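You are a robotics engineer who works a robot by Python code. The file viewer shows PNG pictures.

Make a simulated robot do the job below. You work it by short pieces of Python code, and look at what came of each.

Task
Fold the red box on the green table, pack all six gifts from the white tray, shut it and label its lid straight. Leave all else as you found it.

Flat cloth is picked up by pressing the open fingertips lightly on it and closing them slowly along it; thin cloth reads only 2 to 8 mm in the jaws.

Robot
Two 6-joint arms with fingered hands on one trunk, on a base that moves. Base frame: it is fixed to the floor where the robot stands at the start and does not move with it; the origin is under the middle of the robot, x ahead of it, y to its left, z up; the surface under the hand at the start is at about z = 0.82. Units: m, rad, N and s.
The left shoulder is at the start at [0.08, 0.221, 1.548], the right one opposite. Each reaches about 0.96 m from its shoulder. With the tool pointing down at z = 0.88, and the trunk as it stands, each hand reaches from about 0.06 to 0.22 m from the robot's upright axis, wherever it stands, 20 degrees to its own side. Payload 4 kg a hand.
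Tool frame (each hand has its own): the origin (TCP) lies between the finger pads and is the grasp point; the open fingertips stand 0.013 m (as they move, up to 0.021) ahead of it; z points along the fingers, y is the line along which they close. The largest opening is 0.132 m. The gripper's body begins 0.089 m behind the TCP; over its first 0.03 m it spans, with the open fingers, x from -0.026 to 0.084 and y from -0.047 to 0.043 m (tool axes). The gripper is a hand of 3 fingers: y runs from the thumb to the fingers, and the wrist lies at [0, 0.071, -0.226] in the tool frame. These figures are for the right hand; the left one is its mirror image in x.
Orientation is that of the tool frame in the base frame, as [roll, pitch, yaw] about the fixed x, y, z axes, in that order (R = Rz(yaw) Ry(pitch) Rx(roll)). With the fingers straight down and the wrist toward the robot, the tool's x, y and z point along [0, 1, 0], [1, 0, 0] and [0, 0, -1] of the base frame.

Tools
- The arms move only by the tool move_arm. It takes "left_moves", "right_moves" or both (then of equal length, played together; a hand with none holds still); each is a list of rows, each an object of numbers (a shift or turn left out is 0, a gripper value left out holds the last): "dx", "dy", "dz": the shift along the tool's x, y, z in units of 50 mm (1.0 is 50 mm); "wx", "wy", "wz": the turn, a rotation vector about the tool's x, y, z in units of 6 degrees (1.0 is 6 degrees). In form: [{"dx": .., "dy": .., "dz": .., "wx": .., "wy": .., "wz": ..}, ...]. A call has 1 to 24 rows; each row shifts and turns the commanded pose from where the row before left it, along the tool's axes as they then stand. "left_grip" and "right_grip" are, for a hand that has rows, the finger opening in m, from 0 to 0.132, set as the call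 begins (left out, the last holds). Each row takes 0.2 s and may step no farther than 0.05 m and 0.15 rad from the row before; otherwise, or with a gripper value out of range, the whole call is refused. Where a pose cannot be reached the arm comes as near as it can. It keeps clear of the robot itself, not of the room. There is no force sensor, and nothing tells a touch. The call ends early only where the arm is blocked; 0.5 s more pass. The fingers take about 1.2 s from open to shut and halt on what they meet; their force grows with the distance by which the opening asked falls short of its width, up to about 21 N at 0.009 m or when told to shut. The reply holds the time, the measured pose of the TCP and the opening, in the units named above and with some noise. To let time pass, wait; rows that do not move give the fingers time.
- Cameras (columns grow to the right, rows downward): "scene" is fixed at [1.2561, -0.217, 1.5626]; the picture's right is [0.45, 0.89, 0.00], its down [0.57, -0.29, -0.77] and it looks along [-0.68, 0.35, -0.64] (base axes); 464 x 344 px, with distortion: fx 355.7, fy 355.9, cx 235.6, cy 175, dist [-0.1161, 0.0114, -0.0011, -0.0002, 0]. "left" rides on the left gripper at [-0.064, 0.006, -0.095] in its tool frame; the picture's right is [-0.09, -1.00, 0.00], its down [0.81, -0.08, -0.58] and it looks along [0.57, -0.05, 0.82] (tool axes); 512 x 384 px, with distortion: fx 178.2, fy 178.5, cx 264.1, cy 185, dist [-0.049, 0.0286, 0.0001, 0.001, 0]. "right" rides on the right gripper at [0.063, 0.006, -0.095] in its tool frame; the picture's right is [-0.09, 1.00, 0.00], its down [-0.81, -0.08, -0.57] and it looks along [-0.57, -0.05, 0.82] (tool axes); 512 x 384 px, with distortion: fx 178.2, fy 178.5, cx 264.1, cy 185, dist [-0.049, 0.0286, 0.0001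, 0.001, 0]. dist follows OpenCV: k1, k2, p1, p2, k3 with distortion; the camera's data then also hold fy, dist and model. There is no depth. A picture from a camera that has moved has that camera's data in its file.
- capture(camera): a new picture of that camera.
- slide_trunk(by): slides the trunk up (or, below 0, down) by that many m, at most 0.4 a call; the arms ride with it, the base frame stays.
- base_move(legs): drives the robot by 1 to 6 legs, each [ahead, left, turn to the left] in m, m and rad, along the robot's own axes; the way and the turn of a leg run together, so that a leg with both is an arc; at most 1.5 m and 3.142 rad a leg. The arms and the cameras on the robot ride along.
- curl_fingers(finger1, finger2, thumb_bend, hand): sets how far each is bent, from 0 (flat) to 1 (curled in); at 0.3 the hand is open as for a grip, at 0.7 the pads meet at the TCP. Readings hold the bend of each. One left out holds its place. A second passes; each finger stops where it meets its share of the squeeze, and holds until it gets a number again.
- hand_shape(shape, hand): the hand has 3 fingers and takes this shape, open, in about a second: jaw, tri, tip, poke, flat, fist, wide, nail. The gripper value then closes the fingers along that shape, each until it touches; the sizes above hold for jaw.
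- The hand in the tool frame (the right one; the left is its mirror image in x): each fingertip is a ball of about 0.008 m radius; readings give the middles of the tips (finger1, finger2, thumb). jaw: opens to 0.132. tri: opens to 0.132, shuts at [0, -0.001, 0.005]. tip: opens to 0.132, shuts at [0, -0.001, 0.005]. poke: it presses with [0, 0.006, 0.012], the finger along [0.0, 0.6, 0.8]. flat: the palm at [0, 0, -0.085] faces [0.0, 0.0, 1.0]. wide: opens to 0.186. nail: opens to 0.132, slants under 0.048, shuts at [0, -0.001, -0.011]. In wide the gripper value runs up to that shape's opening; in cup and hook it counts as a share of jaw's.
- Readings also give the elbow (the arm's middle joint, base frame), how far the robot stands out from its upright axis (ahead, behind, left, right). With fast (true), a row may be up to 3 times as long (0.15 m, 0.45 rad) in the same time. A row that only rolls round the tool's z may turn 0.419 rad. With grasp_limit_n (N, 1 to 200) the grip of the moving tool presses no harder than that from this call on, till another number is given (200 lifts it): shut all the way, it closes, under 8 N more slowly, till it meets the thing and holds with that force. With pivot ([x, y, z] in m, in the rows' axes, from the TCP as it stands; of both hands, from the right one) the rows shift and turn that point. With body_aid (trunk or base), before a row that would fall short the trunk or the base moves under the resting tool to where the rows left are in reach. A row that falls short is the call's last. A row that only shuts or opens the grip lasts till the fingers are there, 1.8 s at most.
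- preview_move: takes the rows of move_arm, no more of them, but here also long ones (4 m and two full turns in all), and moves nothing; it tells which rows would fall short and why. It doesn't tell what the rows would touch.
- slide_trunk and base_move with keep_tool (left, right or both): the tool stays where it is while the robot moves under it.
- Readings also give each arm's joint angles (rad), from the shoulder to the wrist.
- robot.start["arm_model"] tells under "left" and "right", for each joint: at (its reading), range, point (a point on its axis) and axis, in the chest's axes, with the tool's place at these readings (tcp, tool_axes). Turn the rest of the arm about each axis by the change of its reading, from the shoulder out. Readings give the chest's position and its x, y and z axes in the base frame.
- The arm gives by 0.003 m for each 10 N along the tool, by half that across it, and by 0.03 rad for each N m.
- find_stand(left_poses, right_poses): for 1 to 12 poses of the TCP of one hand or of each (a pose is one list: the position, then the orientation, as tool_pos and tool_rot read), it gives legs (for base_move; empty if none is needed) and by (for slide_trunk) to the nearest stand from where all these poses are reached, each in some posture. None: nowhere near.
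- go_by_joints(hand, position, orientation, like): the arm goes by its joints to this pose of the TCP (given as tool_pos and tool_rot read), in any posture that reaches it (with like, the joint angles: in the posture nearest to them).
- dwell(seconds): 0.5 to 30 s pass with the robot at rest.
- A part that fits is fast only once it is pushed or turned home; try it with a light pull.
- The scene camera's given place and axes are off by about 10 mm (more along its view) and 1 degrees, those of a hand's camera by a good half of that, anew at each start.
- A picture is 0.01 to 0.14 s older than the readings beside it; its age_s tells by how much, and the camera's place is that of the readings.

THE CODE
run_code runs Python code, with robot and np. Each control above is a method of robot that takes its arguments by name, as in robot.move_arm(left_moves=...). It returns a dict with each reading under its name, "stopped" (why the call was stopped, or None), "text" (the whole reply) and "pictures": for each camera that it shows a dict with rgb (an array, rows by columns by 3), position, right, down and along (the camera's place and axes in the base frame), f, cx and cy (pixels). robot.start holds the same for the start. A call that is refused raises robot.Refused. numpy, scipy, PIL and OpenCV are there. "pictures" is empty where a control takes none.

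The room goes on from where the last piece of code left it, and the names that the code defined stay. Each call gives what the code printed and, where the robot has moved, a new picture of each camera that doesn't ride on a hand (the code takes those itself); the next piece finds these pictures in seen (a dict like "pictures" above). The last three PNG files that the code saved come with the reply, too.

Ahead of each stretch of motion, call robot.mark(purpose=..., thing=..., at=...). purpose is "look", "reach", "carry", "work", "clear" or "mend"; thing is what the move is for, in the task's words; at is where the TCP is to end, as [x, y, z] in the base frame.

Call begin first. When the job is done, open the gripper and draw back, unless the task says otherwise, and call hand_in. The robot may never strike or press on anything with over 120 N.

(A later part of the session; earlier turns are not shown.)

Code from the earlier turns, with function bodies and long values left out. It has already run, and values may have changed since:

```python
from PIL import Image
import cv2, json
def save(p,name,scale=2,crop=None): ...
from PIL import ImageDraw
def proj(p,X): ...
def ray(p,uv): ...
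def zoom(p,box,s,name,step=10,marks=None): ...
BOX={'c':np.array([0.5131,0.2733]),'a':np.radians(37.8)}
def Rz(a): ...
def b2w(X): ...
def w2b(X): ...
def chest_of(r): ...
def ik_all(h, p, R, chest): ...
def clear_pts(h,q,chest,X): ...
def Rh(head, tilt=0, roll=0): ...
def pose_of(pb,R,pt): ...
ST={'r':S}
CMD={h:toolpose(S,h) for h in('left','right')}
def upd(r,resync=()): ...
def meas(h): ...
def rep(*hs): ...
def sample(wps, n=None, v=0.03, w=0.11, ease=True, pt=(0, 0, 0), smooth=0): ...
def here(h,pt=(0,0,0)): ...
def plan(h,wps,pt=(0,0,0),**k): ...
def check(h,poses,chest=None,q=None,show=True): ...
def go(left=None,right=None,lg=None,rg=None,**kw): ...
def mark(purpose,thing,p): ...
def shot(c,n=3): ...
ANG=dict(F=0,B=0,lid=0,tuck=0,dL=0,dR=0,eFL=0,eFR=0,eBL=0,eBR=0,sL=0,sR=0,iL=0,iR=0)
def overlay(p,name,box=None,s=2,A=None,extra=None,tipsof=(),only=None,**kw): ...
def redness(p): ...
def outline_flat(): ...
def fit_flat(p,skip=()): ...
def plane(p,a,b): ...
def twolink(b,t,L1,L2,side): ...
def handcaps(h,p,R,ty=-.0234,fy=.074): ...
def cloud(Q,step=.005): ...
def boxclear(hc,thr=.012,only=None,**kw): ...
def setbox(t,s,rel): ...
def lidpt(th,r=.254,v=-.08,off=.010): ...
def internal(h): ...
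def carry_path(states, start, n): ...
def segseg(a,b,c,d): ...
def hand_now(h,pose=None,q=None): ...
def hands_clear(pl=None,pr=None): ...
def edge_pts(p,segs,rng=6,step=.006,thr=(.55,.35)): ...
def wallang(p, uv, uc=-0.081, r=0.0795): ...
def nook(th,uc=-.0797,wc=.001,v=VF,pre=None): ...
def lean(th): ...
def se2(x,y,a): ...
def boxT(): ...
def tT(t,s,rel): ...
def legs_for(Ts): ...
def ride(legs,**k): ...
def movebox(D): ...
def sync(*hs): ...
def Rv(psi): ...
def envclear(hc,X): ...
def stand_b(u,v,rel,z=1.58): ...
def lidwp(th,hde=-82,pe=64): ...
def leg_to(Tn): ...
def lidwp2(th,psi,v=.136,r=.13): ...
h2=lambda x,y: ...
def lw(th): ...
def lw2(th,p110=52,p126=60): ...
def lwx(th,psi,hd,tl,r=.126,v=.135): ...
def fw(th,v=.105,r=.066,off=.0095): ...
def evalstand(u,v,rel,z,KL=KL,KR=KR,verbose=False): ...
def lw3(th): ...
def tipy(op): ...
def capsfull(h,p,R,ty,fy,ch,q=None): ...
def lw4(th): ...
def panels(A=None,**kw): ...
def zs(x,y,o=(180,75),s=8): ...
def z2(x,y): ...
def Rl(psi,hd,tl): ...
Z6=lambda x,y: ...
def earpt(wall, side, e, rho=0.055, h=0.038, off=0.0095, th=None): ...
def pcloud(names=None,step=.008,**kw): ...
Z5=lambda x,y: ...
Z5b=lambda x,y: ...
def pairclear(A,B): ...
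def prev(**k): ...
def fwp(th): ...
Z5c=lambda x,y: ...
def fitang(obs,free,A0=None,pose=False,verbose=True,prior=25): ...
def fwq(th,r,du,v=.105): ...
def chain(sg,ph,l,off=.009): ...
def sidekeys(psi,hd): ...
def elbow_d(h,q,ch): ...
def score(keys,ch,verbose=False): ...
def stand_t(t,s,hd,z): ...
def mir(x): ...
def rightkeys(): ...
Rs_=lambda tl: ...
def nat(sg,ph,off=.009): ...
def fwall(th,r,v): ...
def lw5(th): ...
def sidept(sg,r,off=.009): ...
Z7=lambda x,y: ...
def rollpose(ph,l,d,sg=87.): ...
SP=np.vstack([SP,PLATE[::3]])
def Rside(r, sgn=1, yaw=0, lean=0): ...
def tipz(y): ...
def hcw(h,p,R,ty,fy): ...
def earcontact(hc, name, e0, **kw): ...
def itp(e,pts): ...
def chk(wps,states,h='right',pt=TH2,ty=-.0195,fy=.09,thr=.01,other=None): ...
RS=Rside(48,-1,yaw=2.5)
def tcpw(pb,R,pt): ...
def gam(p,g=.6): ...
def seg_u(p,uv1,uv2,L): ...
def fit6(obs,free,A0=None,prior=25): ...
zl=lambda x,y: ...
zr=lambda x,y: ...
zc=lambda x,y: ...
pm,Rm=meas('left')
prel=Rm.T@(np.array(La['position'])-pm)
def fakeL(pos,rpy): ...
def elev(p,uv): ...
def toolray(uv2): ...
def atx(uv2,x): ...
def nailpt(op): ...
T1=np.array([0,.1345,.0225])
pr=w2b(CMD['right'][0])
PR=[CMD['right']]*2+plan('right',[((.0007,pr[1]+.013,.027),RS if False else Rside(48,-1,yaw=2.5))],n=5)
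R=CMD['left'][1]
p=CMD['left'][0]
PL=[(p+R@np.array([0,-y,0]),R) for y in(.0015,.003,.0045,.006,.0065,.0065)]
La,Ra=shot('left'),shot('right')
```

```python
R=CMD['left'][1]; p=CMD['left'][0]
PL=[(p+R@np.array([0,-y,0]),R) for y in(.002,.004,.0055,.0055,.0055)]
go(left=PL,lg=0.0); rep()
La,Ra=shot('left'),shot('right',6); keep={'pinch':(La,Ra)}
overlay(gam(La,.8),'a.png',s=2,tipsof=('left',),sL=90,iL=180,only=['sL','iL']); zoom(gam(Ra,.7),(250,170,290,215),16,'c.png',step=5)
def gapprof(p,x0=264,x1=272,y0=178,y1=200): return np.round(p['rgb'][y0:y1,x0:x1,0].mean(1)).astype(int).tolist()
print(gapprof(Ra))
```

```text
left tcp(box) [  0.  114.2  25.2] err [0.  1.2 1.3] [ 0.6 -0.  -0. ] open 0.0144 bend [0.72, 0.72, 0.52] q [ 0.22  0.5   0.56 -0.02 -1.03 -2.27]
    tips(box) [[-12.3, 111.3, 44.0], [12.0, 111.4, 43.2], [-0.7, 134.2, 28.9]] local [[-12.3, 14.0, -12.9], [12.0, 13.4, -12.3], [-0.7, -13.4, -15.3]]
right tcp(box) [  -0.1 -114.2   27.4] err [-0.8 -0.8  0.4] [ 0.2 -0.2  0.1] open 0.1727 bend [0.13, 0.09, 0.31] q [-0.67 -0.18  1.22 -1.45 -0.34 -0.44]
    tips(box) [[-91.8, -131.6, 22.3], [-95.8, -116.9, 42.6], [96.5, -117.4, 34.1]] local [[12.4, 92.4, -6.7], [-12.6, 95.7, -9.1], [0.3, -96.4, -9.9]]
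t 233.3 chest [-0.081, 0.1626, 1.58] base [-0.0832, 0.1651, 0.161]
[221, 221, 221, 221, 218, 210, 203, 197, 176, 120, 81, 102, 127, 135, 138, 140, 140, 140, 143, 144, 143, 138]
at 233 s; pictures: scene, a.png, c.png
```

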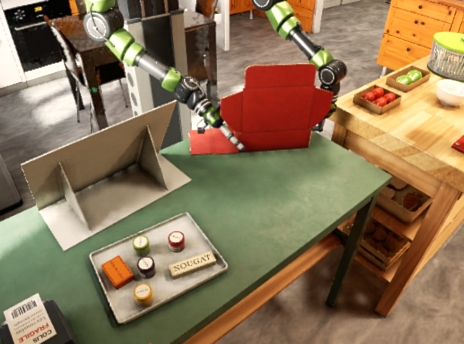

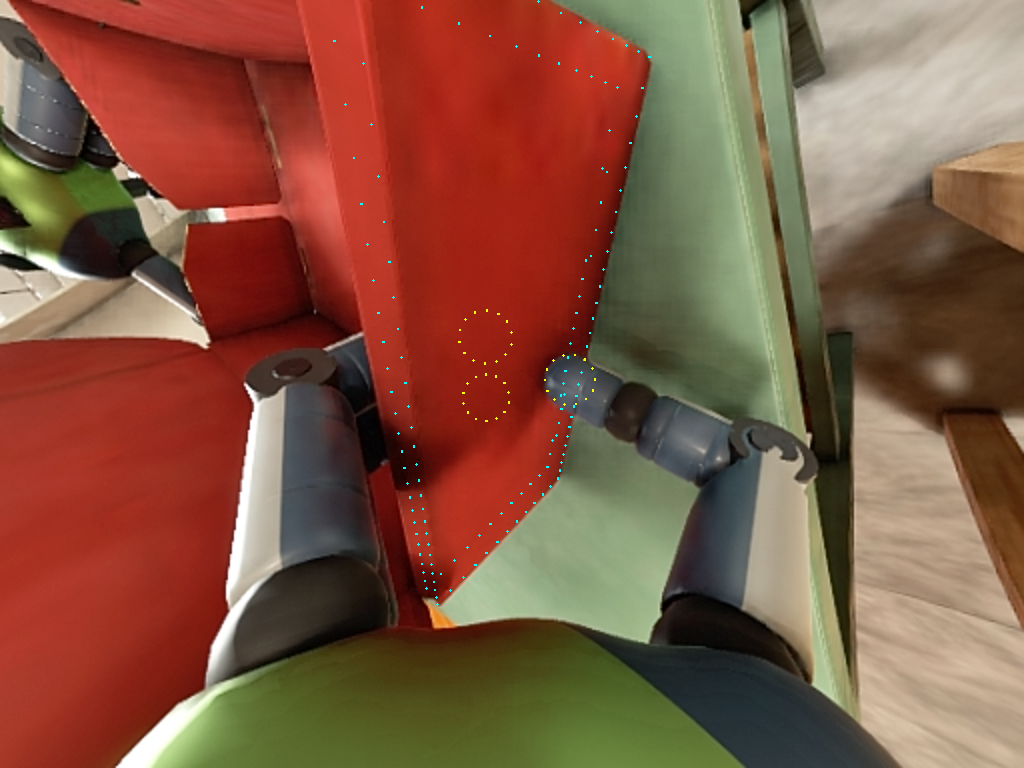

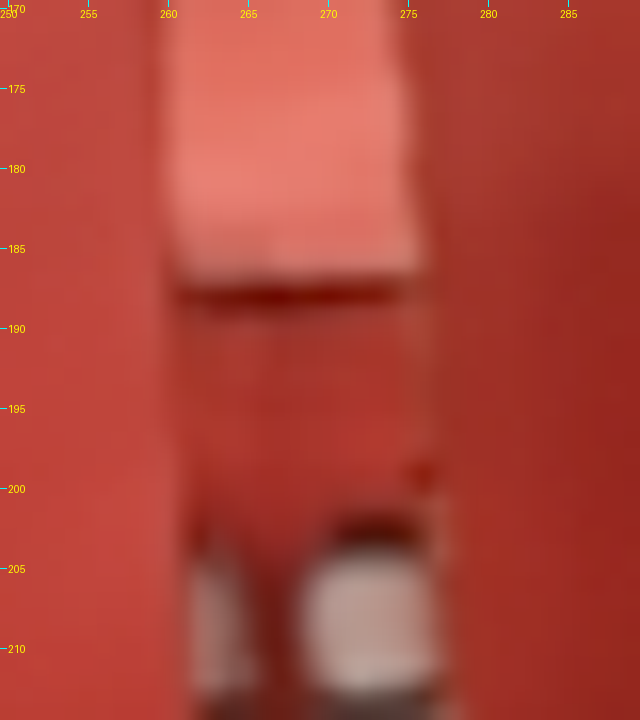

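```python
FT=np.array([0,.0137,-.0126]); f0=w2b(here('left',FT)[0]); print(f0)
PL=plan('left',[(f0+[0,0,-.004],Rh(-90,40)),(f0+[0,0,-.014],Rh(-90,43))],pt=FT,n=7); PL+=[PL[-1]]; check('left',PL)
PR=plan('right',[(w2b(CMD['right'][0])+[0,0,-.003],CMD['right'][1])],n=3)
go(left=PL,right=PR); rep()
La,Ra=shot('left'),shot('right',6); keep['press']=(La,Ra)
overlay(gam(La,.8),'a.png',s=2,tipsof=('left',),sL=90,iL=180,only=['sL','iL']); zoom(gam(Ra,.7),(250,170,290,215),16,'c.png',step=5)
print(gapprof(Ra))
```

```text
[0.     0.1103 0.0424]
left 8 rows: ik err 0.0162 margin 0.18 max step 0.21 stand clear 0.445 (row 5) min|q6| 0.87 end q [ 0.24  0.49  0.55  0.04 -1.06 -2.32]
left tcp(box) [  0.4 114.6  20.1] err [ 0.4  2.9 10.3] [ 2.3 -0.2  0.1] open 0.0144 bend [0.71, 0.71, 0.54] q [ 0.24  0.67  0.2   0.01 -0.87 -2.31]
    tips(box) [[-11.8, 110.6, 38.3], [12.6, 109.3, 39.1], [1.2, 134.0, 26.5]] local [[-12.2, 14.9, -11.2], [12.2, 16.4, -10.9], [0.8, -10.6, -17.5]]
right tcp(box) [   0.3 -113.2   24.9] err [-0.4  0.2  0.9] [-0.  -0.1  0. ] open 0.1735 bend [0.12, 0.09, 0.31] q [-0.67 -0.17  1.2  -1.48 -0.34 -0.41]
    tips(box) [[-91.6, -130.2, 19.4], [-95.4, -115.7, 40.1], [96.9, -116.5, 31.5]] local [[12.6, 92.6, -6.1], [-12.6, 95.7, -9.1], [0.3, -96.4, -9.9]]
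t 235.1 chest [-0.0813, 0.163, 1.5798] base [-0.0832, 0.1651, 0.161]
[224, 226, 226, 226, 225, 224, 217, 205, 197, 186, 157, 104, 91, 122, 136, 137, 136, 137, 136, 135, 133, 134]
at 235 s; pictures: scene, a.png, c.png
```

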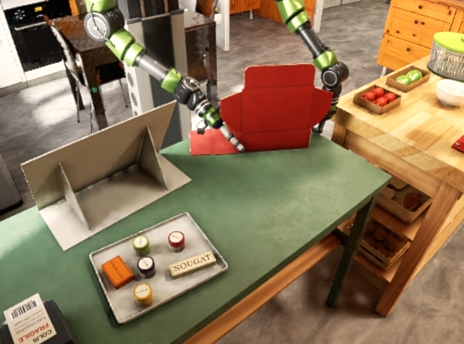

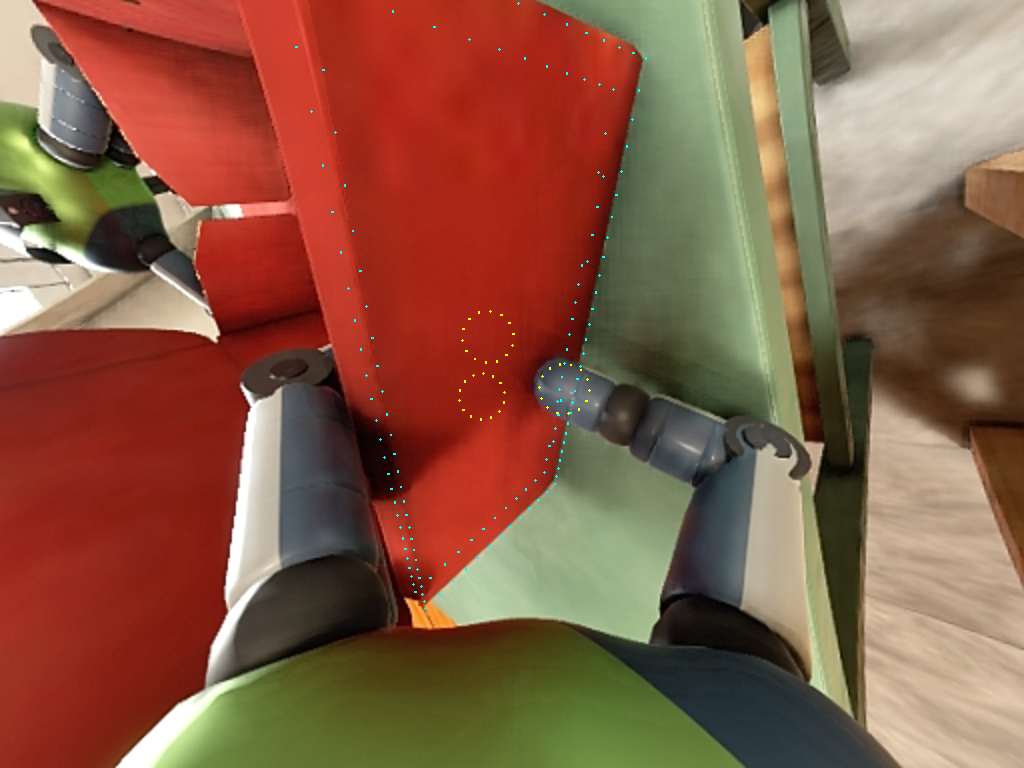

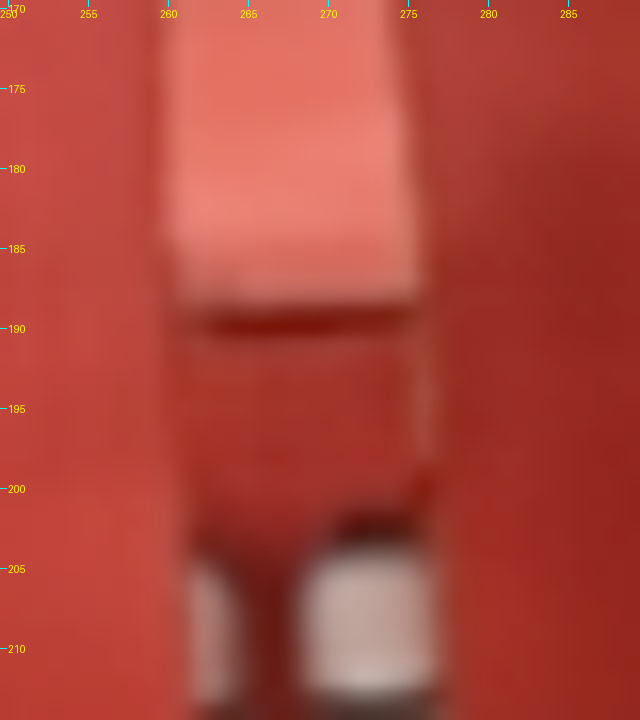

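```python
print(ST['r']['text'][:400])
cp,cR=chest_of(ST['r']); tgt=CMD['left']
for dz in(0,-.02,-.03,-.04,-.05):
    ch=(cp+[0,0,dz],cR); s=ik_all('left',*tgt,ch); s2=ik_all('right',*CMD['right'],ch)
    K=rightkeys(); 
    print(dz,np.round(s[1],2) if s else None,np.round(s2[1],2),round(clear_pts('right',s2[1],ch,SP),3),round(score({k:K[k] for k in('pre','c','app','up','down')},ch),3))
```

```text
clock: 235.1
left_tool_pos: [0.3905, 0.4949, 0.8394]
left_tool_rot: [2.432, -0.003, -0.333]
left_opening: 0.0144
left_shape: nail
left_bend: [0.71, 0.71, 0.54]
left_fingertips: [[-0.0122, 0.0149, -0.0112], [0.0122, 0.0164, -0.0109], [0.0008, -0.0106, -0.0175]]
left_joint angles: [0.236, 0.667, 0.0, 0.195, 0.014, -0.867, -2.306]
left_elbow: [0.2046, 0.4935, 1.3077]
right_tool_pos: [0.3156, 0.2798, 
0 None [-0.66 -0.16  1.18 -1.48 -0.33 -0.41] 0.123 0.243
-0.02 None [-0.66 -0.19  1.29 -1.29 -0.35 -0.61] 0.123 0.167
-0.03 [ 0.24  0.57  0.44  0.05 -1.05 -2.33] [-0.66 -0.21  1.34 -1.21 -0.36 -0.7 ] 0.123 0.131
-0.04 [ 0.24  0.52  0.58  0.04 -1.13 -2.33] [-0.66 -0.23  1.38 -1.13 -0.37 -0.78] 0.123 0.096
-0.05 [ 0.24  0.48  0.67  0.04 -1.19 -2.33] [-0.66 -0.24  1.43 -1.06 -0.38 -0.86] 0.123 0.063
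at 235 s; pictures: none, as the robot has not moved
```

```python
print('internal',np.round(internal('left')*1000,1),np.round(internal('right')*1000,1))
upd(robot.slide_trunk(by=-.04,keep_tool='both'))
for h in CMD: CMD[h]=meas(h)
sync(); rep()
La,Ra=shot('left'),shot('right',6); print(gapprof(Ra))
overlay(gam(La,.8),'a.png',s=2,tipsof=('left',),sL=90,iL=180,only=['sL','iL'])
```

```text
internal [-3.  -0.3  7.9] [-0.8  0.4  0.2]
left tcp(box) [  0.4 114.6  20.2] err [3.4 5.1 1.7] [0. 0. 0.] open 0.0143 bend [0.71, 0.71, 0.54] q [ 0.24  0.67  0.19  0.01 -0.87 -2.31]
    tips(box) [[-11.8, 110.6, 38.4], [12.6, 109.3, 39.2], [1.2, 134.0, 26.6]] local [[-12.2, 14.9, -11.2], [12.2, 16.4, -10.9], [0.8, -10.6, -17.5]]
right tcp(box) [  -0.1 -113.2   24.9] err [0.4 0.1 0.7] [0. 0. 0.] open 0.1735 bend [0.12, 0.09, 0.31] q [-0.67 -0.17  1.2  -1.48 -0.34 -0.41]
    tips(box) [[-92.1, -130.2, 19.5], [-95.8, -115.7, 40.3], [96.5, -116.6, 31.4]] local [[12.6, 92.6, -6.1], [-12.6, 95.7, -9.1], [0.3, -96.4, -9.9]]
t 235.7 chest [-0.0813, 0.1627, 1.5798] base [-0.0832, 0.1651, 0.161]
[222, 224, 224, 224, 223, 221, 213, 202, 194, 184, 154, 101, 93, 125, 136, 136, 134, 134, 134, 133, 131, 132]
at 236 s; pictures: scene, a.png
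```

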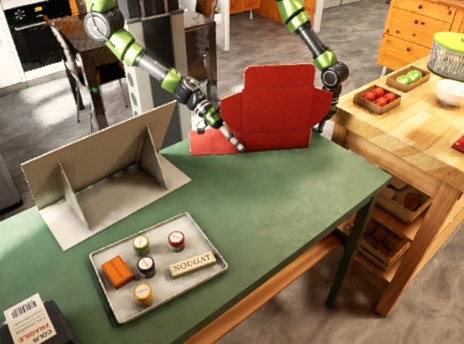

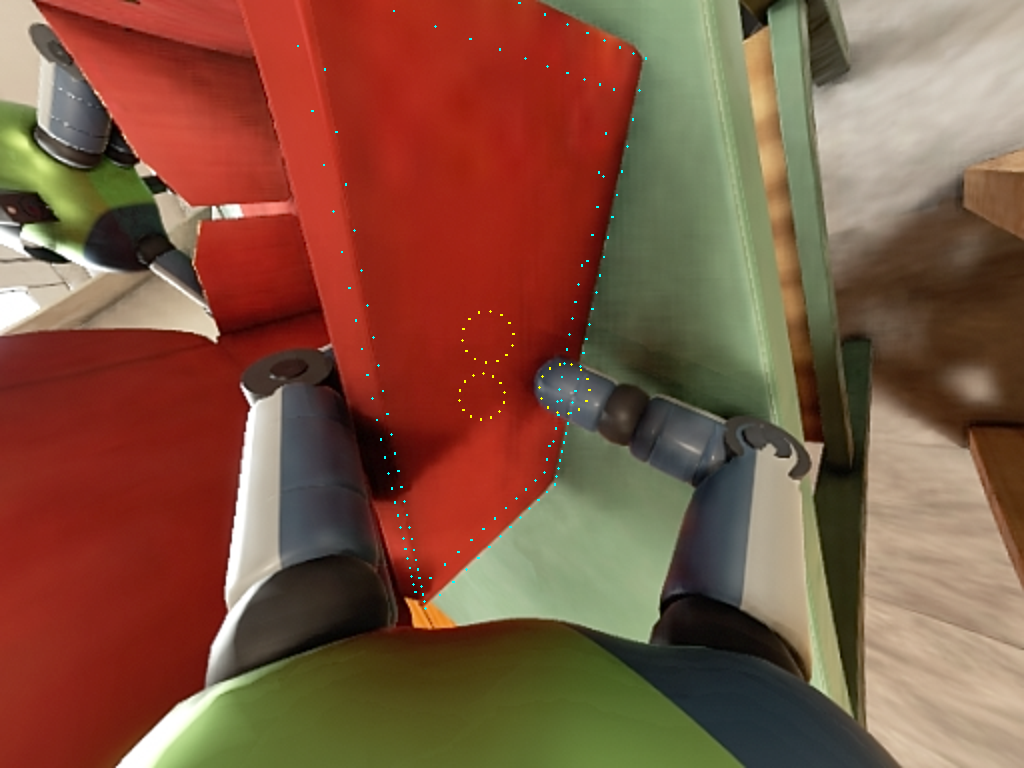

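```python
print(ST['r']['text']); 
print(robot.preview_move(left_moves=[{'dz':0.0}])['text'])
print(robot.preview_move(left_moves=[{'dz':0.1,'dy':-.1}])['text'])
```

```text
clock: 235.7
left_tool_pos: [0.3905, 0.4949, 0.8395]
left_tool_rot: [2.432, -0.002, -0.333]
left_opening: 0.0143
left_shape: nail
left_bend: [0.71, 0.71, 0.54]
left_fingertips: [[-0.0122, 0.0149, -0.0112], [0.0122, 0.0164, -0.0109], [0.0008, -0.0106, -0.0175]]
left_joint angles: [0.236, 0.668, 0.0, 0.194, 0.012, -0.867, -2.306]
left_elbow: [0.2046, 0.4935, 1.3077]
left hand out of reach, approached as far as the arm can: row 1
right_tool_pos: [0.3152, 0.2799, 0.8442]
right_tool_rot: [-3.14, 0.839, -1.861]
right_opening: 0.1735
right_shape: wide
right_bend: [0.12, 0.09, 0.31]
right_fingertips: [[0.0126, 0.0926, -0.0061], [-0.0126, 0.0957, -0.0091], [0.0003, -0.0964, -0.0099]]
right_joint angles: [-0.668, -0.173, 0.0, 1.203, -1.485, -0.337, -0.408]
right_elbow: [0.0114, -0.0644, 1.203]
trunk travel left (down, up): [-0.832, 0.008]
robot x, y, heading: [-0.0832, 0.1651, 0.161]
stands out: [0.618, 0.29, 0.385, 0.321]
chest position: [-0.0813, 0.1627, 1.5798]
chest axes: [[0.9874, 0.1582, -0.001], [-0.1582, 0.9874, -0.0003], [0.001, 0.0004, 1.0]]
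every row is in reach
left fingertips at the last pose, as now bent (base frame): [[0.373, 0.491, 0.856], [0.396, 0.483, 0.857], [0.392, 0.509, 0.844]]
left hand would fall short: row 1 (row 1: the arm is stretched; short by 0.006 m and 0.0 rad; the last pose is in reach with the trunk moved by -0.1 m; with body_aid the robot looks for a place from which the rows are in reach)
left fingertips at the last pose, as now bent (base frame): [[0.373, 0.492, 0.849], [0.396, 0.483, 0.85], [0.392, 0.509, 0.837]]
at 236 s; pictures: scene
```

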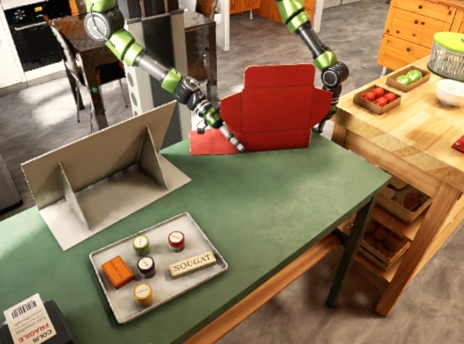

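```python
p,R=CMD['left']; print(np.round(w2b(p)*1000,1))
PL=[(p+np.array([0,0,z]),R) for z in(.002,.0035)]; prev(left=PL)
go(left=PL); print([l for l in ST['r']['text'].split('\n') if 'reach' in l])
upd(robot.slide_trunk(by=-.04,keep_tool='both')); print([l for l in ST['r']['text'].split('\n') if 'reach' in l])
for h in CMD: CMD[h]=meas(h)
sync(); rep()
```

```text
[ -2.9 109.5  18.5]
every row is in reach
left 
[]
[]
left tcp(box) [ -1.8 111.7  22.3] err [1.2 1.6 0.1] [0. 0. 0.] open 0.0132 bend [0.72, 0.72, 0.53] q [ 0.23  0.4   0.83  0.   -1.24 -2.3 ]
    tips(box) [[-14.0, 107.5, 40.1], [10.3, 108.4, 39.8], [-1.6, 130.4, 25.7]] local [[-12.3, 14.7, -10.8], [12.0, 13.9, -11.1], [0.2, -12.0, -14.7]]
right tcp(box) [  -1.3 -116.    24.3] err [-0.8 -2.7  0. ] [0. 0. 0.] open 0.1739 bend [0.12, 0.08, 0.31] q [-0.66 -0.24  1.4  -1.14 -0.36 -0.77]
    tips(box) [[-93.2, -133.1, 18.7], [-97.0, -118.6, 39.5], [95.3, -119.2, 31.0]] local [[12.6, 92.6, -6.1], [-12.6, 95.7, -9.1], [0.3, -96.4, -9.9]]
t 238.1 chest [-0.0813, 0.1625, 1.5405] base [-0.0832, 0.1651, 0.161]
at 238 s; pictures: scene
```

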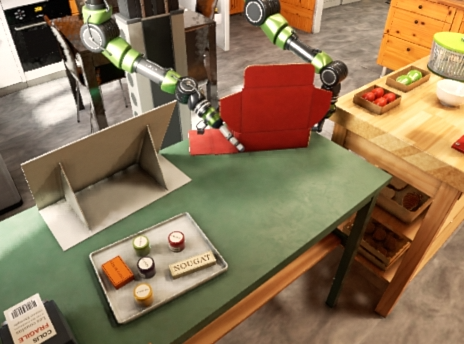

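```python
BOX['c']=b2w([-.0015,-.003,0])[:2]
f0=w2b(here('left',FT)[0]); print(f0)
PL=plan('left',[(f0+[0,0,-.004],Rh(-90,41.5)),(f0+[0,0,-.012],Rh(-90,43.5))],pt=FT,n=6); PL+=[PL[-1]]; check('left',PL); prev(left=PL)
go(left=PL); rep()
La,Ra=shot('left'),shot('right',6); keep['press']=(La,Ra)
overlay(gam(La,.8),'a.png',s=2,tipsof=('left',),sL=90,iL=180,only=['sL','iL']); zoom(gam(Ra,.7),(250,170,290,215),16,'c.png',step=5)
print(gapprof(Ra))
```

```text
[-0.0015  0.1109  0.0406]
left 7 rows: ik err 0.0000 margin 0.55 max step 0.05 stand clear 0.431 (row 0) min|q6| 1.14 end q [ 0.25  0.51  0.59  0.05 -1.14 -2.33]
every row is in reach
left 
left tcp(box) [ -0.5 116.5  17.4] err [1.  4.4 7.3] [-0.  -0.2  0. ] open 0.0164 bend [0.7, 0.7, 0.54] q [ 0.25  0.48  0.66  0.05 -1.18 -2.33]
    tips(box) [[-11.8, 112.3, 36.6], [11.0, 112.7, 37.8], [-1.3, 135.6, 25.2]] local [[-11.3, 16.3, -11.0], [11.5, 16.8, -12.1], [-0.8, -8.4, -18.8]]
right tcp(box) [   1.5 -112.    24.9] err [ 0.4 -1.7  0.6] [0. 0. 0.] open 0.1739 bend [0.12, 0.09, 0.31] q [-0.66 -0.24  1.4  -1.14 -0.36 -0.77]
    tips(box) [[-90.4, -129.1, 19.3], [-94.3, -114.7, 40.1], [98.1, -115.2, 31.6]] local [[12.6, 92.6, -6.1], [-12.6, 95.7, -9.1], [0.3, -96.4, -9.9]]
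t 240.0 chest [-0.0849, 0.1612, 1.5398] base [-0.0833, 0.1651, 0.161]
[201, 207, 210, 213, 214, 212, 205, 195, 188, 178, 146, 94, 98, 134, 143, 141, 137, 136, 134, 132, 126, 120]
at 240 s; pictures: scene, a.png, c.png
```

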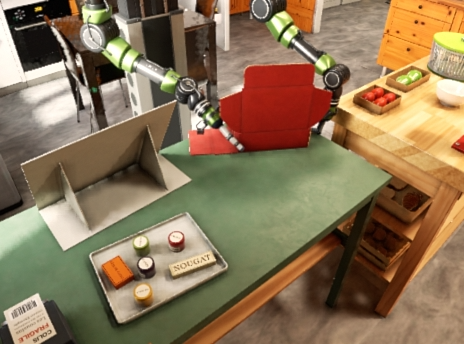

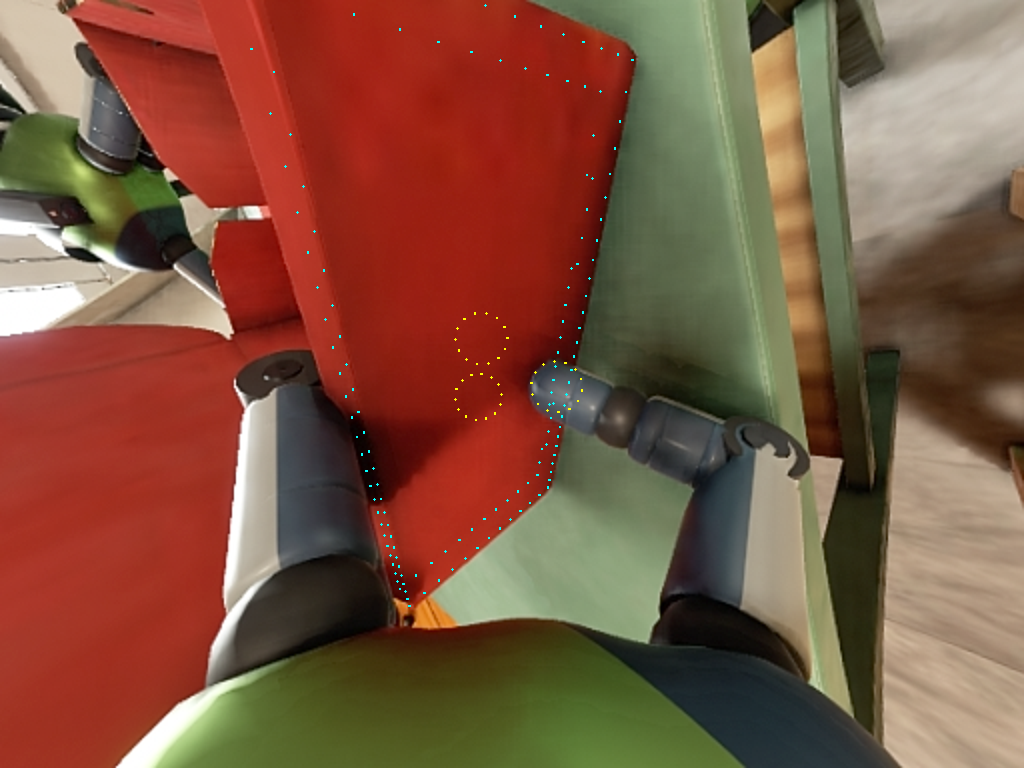

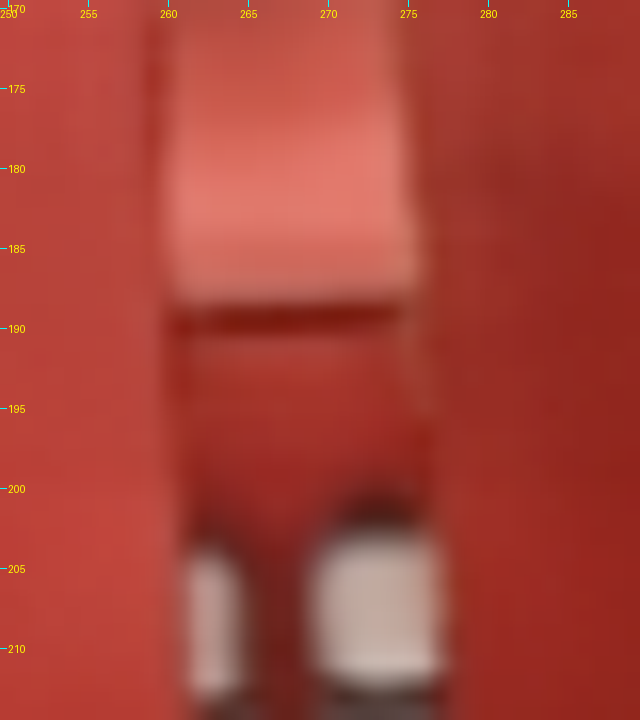

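```python
def prof_el(p,row,x0,x1):
    im=p['rgb'][row-3:row+4].astype(float); xs=np.arange(x0,x1,.25)
    c,d=ray(p,[(x,row) for x in xs]); db=d@Rz(BOX['a']); el=np.degrees(np.arctan2(-db[:,2],-db[:,1]))
    # average along the crease direction: sample at constant elevation over a span of u
    cb=w2b(c); out=[]
    for e in el:
        X=np.array([[cb[0]+du,cb[1]-.06*np.cos(np.radians(e)),cb[2]-.06*np.sin(np.radians(e))] for du in np.linspace(0,.02,25)])
        uv=proj(p,b2w(X)).astype(np.float32); out.append(cv2.remap(p['rgb'].astype(np.float32),uv[None,:,0],uv[None,:,1],cv2.INTER_LINEAR)[0].mean(0))
    return cb,el,np.array(out)
W=1000; im=Image.new('RGB',(W,620),'white'); dr=ImageDraw.Draw(im)
for k,(nm,p,x0) in enumerate((('pinch',keep['pinch'][0],145),('press',keep['press'][0],98))):
    cb,el,v=prof_el(p,40,x0,x0+70); print(nm,'cam',np.round(cb*1000,1),el[[0,-1]])
    xs=(el-el[0])*50
    dr.line([(x,300*k+280-(a-120)*2.2) for x,a in zip(xs,v[:,0])],fill='red'); dr.line([(x,300*k+280-(a-10)*2.2) for x,a in zip(xs,v[:,1])],fill='green')
    for e in np.arange(np.ceil(el[0]),el[-1]): dr.text(((e-el[0])*50-5,300*k+290),'%d'%e,fill='black'); dr.line([(e-el[0])*50,300*k+280,(e-el[0])*50,300*k+288],fill='black')
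im.save('a.png')
zoom(gam(keep['pinch'][0],.9),(140,0,340,60),5,'b.png'); zoom(gam(keep['press'][0],.9),(90,0,330,60),5,'c.png')
```

```text
pinch cam [-65.9 179.8 112.1] [23.0453 38.3794]
press cam [-69.7 186.2  99.3] [ 9.7808 22.6656]
at 240 s; pictures: a.png, b.png, c.png
```

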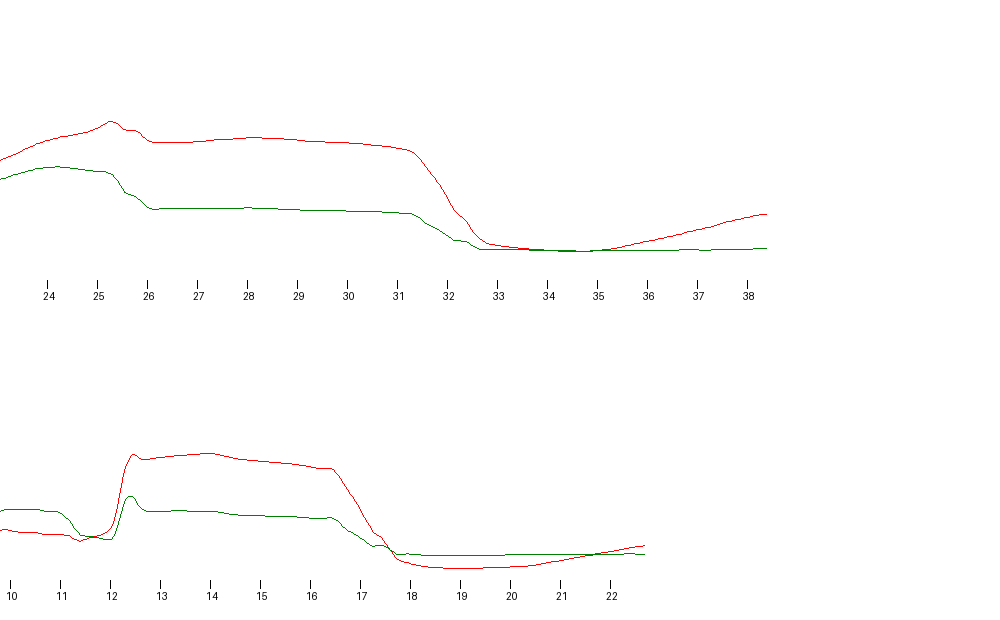

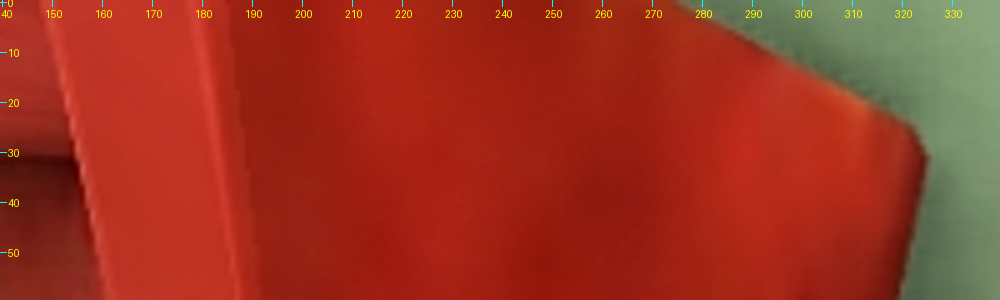

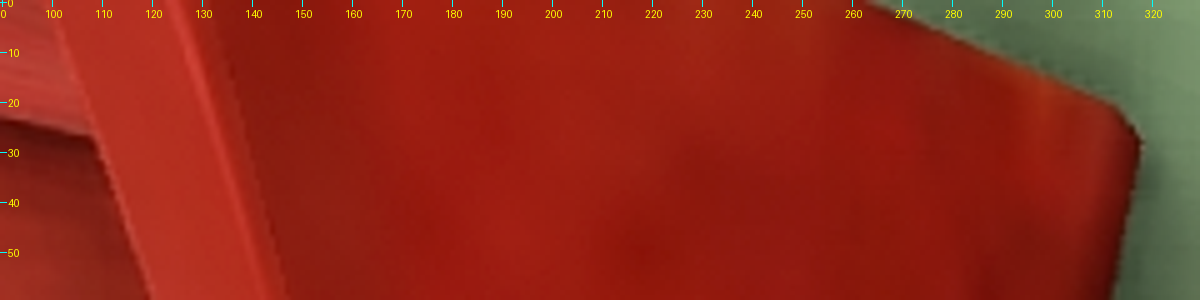

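```python
ANG.update(F=89,B=89.5,sL=90,iL=180,eFL=90,eBL=90,eFR=85,eBR=87)
BOX['c']=b2w([.0005,.001,0])[:2]
RS=Rside(48,-1,yaw=2.5); RP2=Rside(45,-1,yaw=0)
PA=plan('right',[((0,-.152,.045),RS)],n=4)
wp=[((0,-.16,.085),RS),((-.008,-.135,.125),RS),((-.035,.02,.125),RP2),((-.044,.095,.112),RP2)]
PB=sample([(PA[-1][0],PA[-1][1])]+[(b2w(p),R) for p,R in wp],v=.035,smooth=2); print(len(PB)); q=check('right',PA); check('right',PB,q=q)
LH=hand_now('left'); ch=chest_of(ST['r'])
for i,(p,R) in enumerate(PB):
    y=max(.0085,.102-.011*(i+1.5)); hc=hcw('right',p,R,-y,y); c2,_=capsfull('right',p,R,-y,y,ch); hc['wrist']=c2['wrist']; hc['fore']=c2['fore']
    print(i,np.round(w2b(p)*1000),round(y,3),boxclear(hc,.012),pairclear(hc,LH))
p,R=pose_of((-.052,.120,.094),RP2,(.012,.008,.005)); hc=hcw('right',p,R,-.0085,.0085); print(np.round(w2b(p)*1000),boxclear(hc,.012),pairclear(hc,LH),capsfull('right',p,R,-.01,.01,ch)[1])
```

```text
11
right 4 rows: ik err 0.0000 margin 0.81 max step 0.07 stand clear 0.097 (row 3) min|q6| 0.33 end q [-0.59 -0.34  1.54 -0.96 -0.33 -1.  ]
right 11 rows: ik err 0.0000 margin 0.77 max step 0.13 stand clear 0.099 (row 0) min|q6| 0.36 end q [-0.97  0.23  1.18 -0.92 -0.81 -0.93]
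0 [  -1. -154.   65.] 0.085 [] (0.245, 'f1b', 'f1a')
1 [  -2. -150.   87.] 0.074 [('th2', 'dR', 5)] (0.236, 'f1b', 'f1a')
2 [  -6. -135.  108.] 0.064 [('th1', 'dR', 12)] (0.222, 'th2', 'f0a')
3 [ -12. -110.  120.] 0.052 [] (0.198, 'th2', 'f0a')
4 [-18. -80. 124.] 0.041 [] (0.168, 'th2', 'f0a')
5 [-23. -47. 125.] 0.03 [] (0.137, 'th2', 'f0a')
6 [-29. -14. 125.] 0.02 [] (0.106, 'th2', 'f1a')
7 [-34.  19. 123.] 0.009 [] (0.077, 'f1b', 'f1a')
8 [-38.  50. 119.] 0.009 [] (0.05, 'th2', 'f1a')
9 [-42.  75. 115.] 0.009 [] (0.032, 'th2', 'f1a')
10 [-44.  95. 112.] 0.009 [] (0.021, 'th2', 'f1a')
[-44. 125. 106.] [('f0b', 'eFL', 8), ('f0b', 'sL', 5), ('f0b', 'iL', 5)] (0.007, 'th2', 'f1a') [-0.9731  0.3308  1.0121 -0.9754 -0.7797 -0.8502]
at 240 s; pictures: none, as the robot has not moved
```

```python
wp=[((-.006,-.162,.08),RS),((-.018,-.135,.125),RS),((-.043,.02,.125),RP2),((-.052,.098,.116),RP2)]
PB=sample([(PA[-1][0],PA[-1][1])]+[(b2w(p),R) for p,R in wp],v=.033,smooth=2); PB=[PA[-1]]+PB
mark('reach','top of the left wall of the red box',b2w((-.052,.125,.106)))
p,R=CMD['left']; PL=[(p+np.array([0,0,z]),R) for z in(.002,.004,.005,.005)]
go(left=PL,right=[CMD['right']]+PA,rg=.186)
go(right=PB,rg=0.0); rep()
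La,Ra=shot('left'),shot('right',6); keep['look']=(La,Ra)
save(gam(La,.8),'a.png'); overlay(gam(Ra,.7),'b.png',s=2,only=['iL','base','F'],tipsof=('right',))
```

```text
left tcp(box) [ -0.  114.1  17.6] err [2.  2.9 2.5] [-0.5 -0.2  0.1] open 0.0149 bend [0.71, 0.71, 0.55] q [ 0.25  0.47  0.68  0.06 -1.2  -2.34]
    tips(box) [[-12.6, 108.9, 36.4], [11.4, 110.4, 38.0], [-0.2, 133.7, 25.1]] local [[-12.5, 16.8, -10.0], [11.5, 16.8, -12.1], [-0.1, -8.9, -19.1]]
right tcp(box) [-48.8  95.9 114.7] err [ 3.2 -2.1 -1.3] [-0.1 -0.1 -0.1] open 0.0001 bend [0.72, 0.72, 0.72] q [-0.99  0.21  1.22 -0.92 -0.84 -0.93]
    tips(box) [[-50.4, 90.5, 103.5], [-51.7, 107.3, 120.6], [-46.7, 97.0, 113.0]] local [[11.7, 1.7, 4.1], [-12.3, 3.0, 3.9], [0.4, -2.0, 2.0]]
t 249.6 chest [-0.082, 0.1632, 1.5391] base [-0.0832, 0.1651, 0.161]
at 250 s; pictures: scene, a.png, b.png
```

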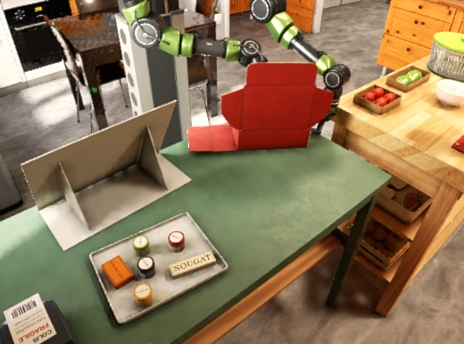

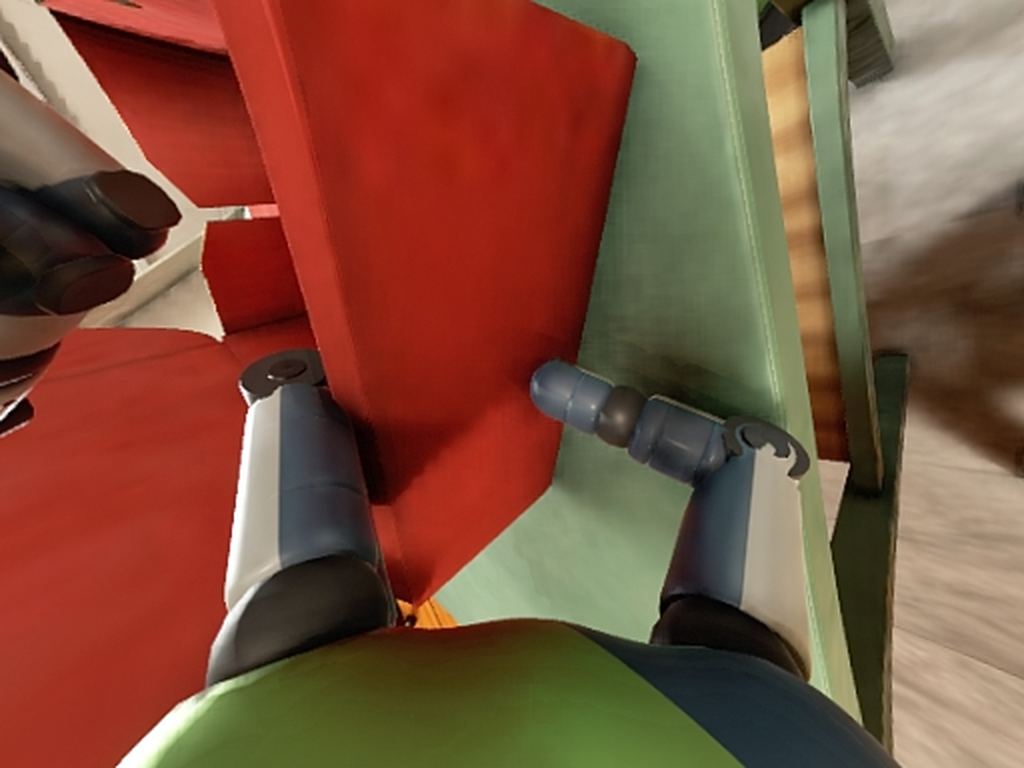

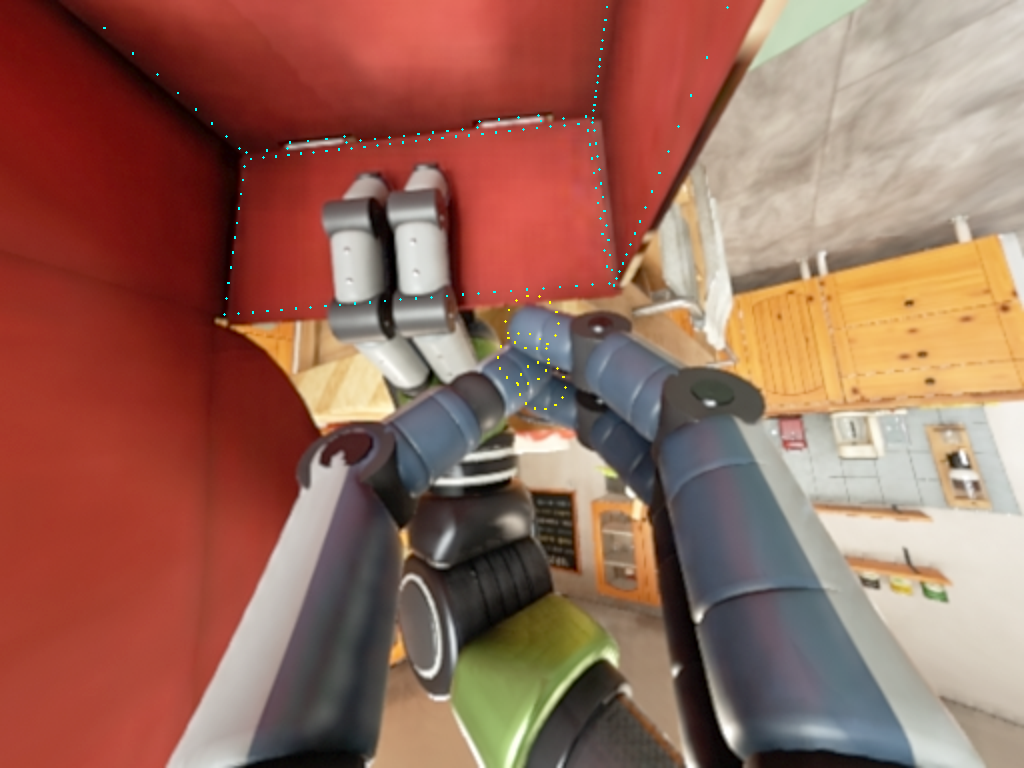

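```python
zoom(gam(Ra,.7),(225,45,290,75),16,'a.png',step=5); zoom(gam(Ra,.7),(130,57,195,87),16,'b.png',step=5)
print(Ra['rgb'][54:68,250:262].mean(1).round().astype(int).tolist()); print(np.round(w2b(Ra['position'])*1000,1))
```

```text
[[105, 24, 16], [101, 23, 16], [98, 25, 19], [82, 22, 16], [62, 17, 11], [95, 61, 54], [167, 132, 125], [193, 145, 138], [159, 88, 82], [138, 45, 39], [144, 37, 31], [154, 39, 32], [159, 41, 33], [163, 41, 33]]
[-54.7 -12.8 136.9]
at 250 s; pictures: a.png, b.png
```

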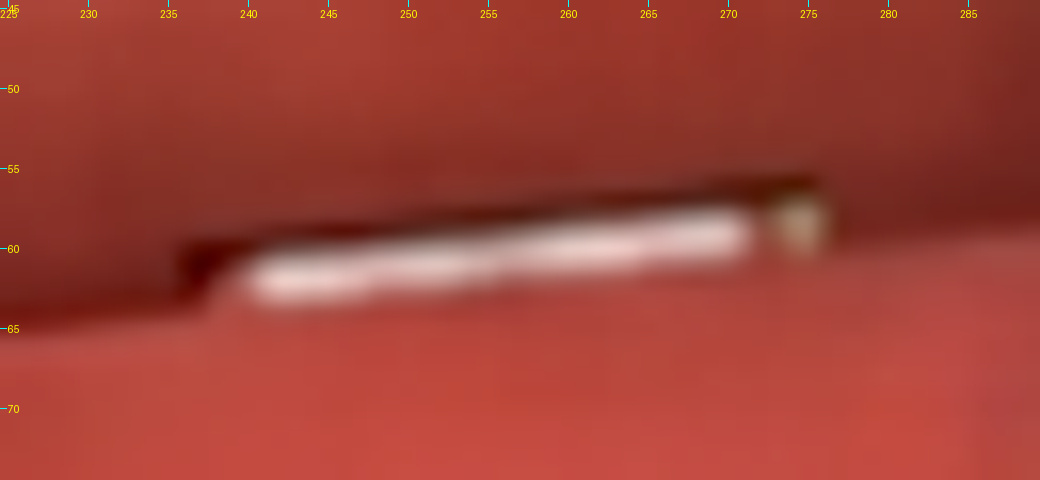

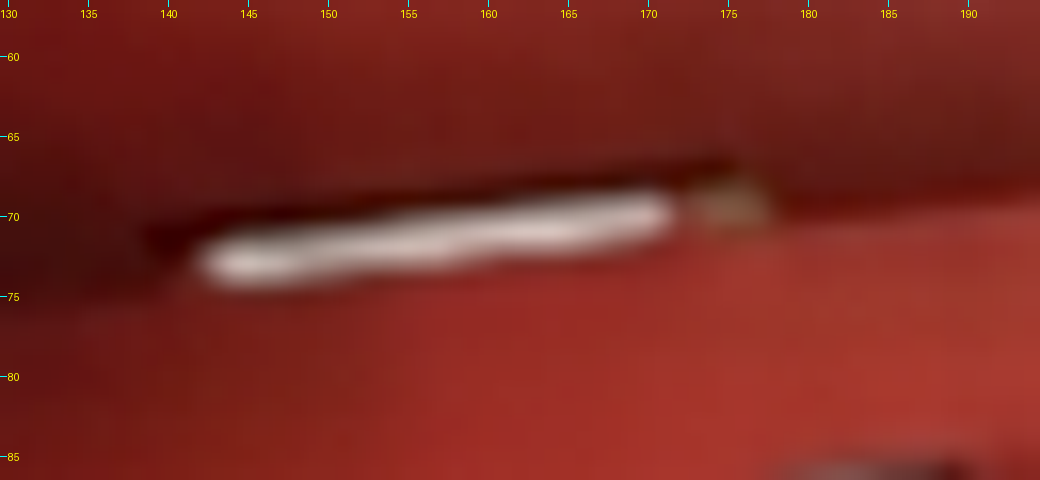

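```python
F1=np.array([.0117,.002,.004]); print(np.round(w2b(here('right',F1)[0])*1000,1))
mark('work','top of the left wall of the red box',pose_of((-.055,.1215,.087),RP2,F1)[0])
PR=plan('right',[((-.055,.117,.102),RP2),((-.055,.1215,.096),RP2)],pt=F1,n=4)
PR+=[pose_of((-.055,.1215,w),RP2,F1) for w in(.093,.091,.089,.087,.087)]
hands_clear(pr=PR)
go(left=[CMD['left']]*len(PR),right=PR,grasp_limit_n=8); rep()
La,Ra=shot('left'),shot('right',6); keep['p2']=(La,Ra)
save(gam(La,.8),'a.png'); save(gam(Ra,.7),'b.png'); uv=proj(Ra,b2w([-.044,.118,.003])); zoom(gam(Ra,.7),(int(uv[0])-32,int(uv[1])-15,int(uv[0])+33,int(uv[1])+15),16,'c.png',step=5)
```

```text
[-54.   92.6 104.9]
hands clear (0.013, 7, 'f1a', 'th2')
left tcp(box) [ -0.  114.1  17.7] err [2.  2.9 2.6] [-0.7 -0.2 -0.1] open 0.0147 bend [0.7, 0.7, 0.55] q [ 0.25  0.47  0.68  0.06 -1.2  -2.34]
    tips(box) [[-11.6, 108.6, 36.3], [12.1, 108.0, 37.0], [-0.3, 133.3, 24.1]] local [[-11.5, 16.9, -9.5], [12.2, 17.8, -9.6], [-0.3, -9.3, -18.0]]
right tcp(box) [-51.7 127.9 101. ] err [1.3 0.9 2.9] [-0.1  0.1 -0.1] open 0.0001 bend [0.72, 0.72, 0.71] q [-1.    0.33  1.   -1.   -0.79 -0.81]
    tips(box) [[-53.4, 122.5, 89.8], [-55.9, 139.4, 106.3], [-48.2, 130.1, 99.4]] local [[11.7, 1.7, 4.1], [-11.9, 4.2, 4.4], [-0.5, -3.5, 2.7]]
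t 251.6 chest [-0.0821, 0.162, 1.5398] base [-0.0832, 0.1651, 0.161]
at 252 s; pictures: scene, a.png, b.png, c.png
```

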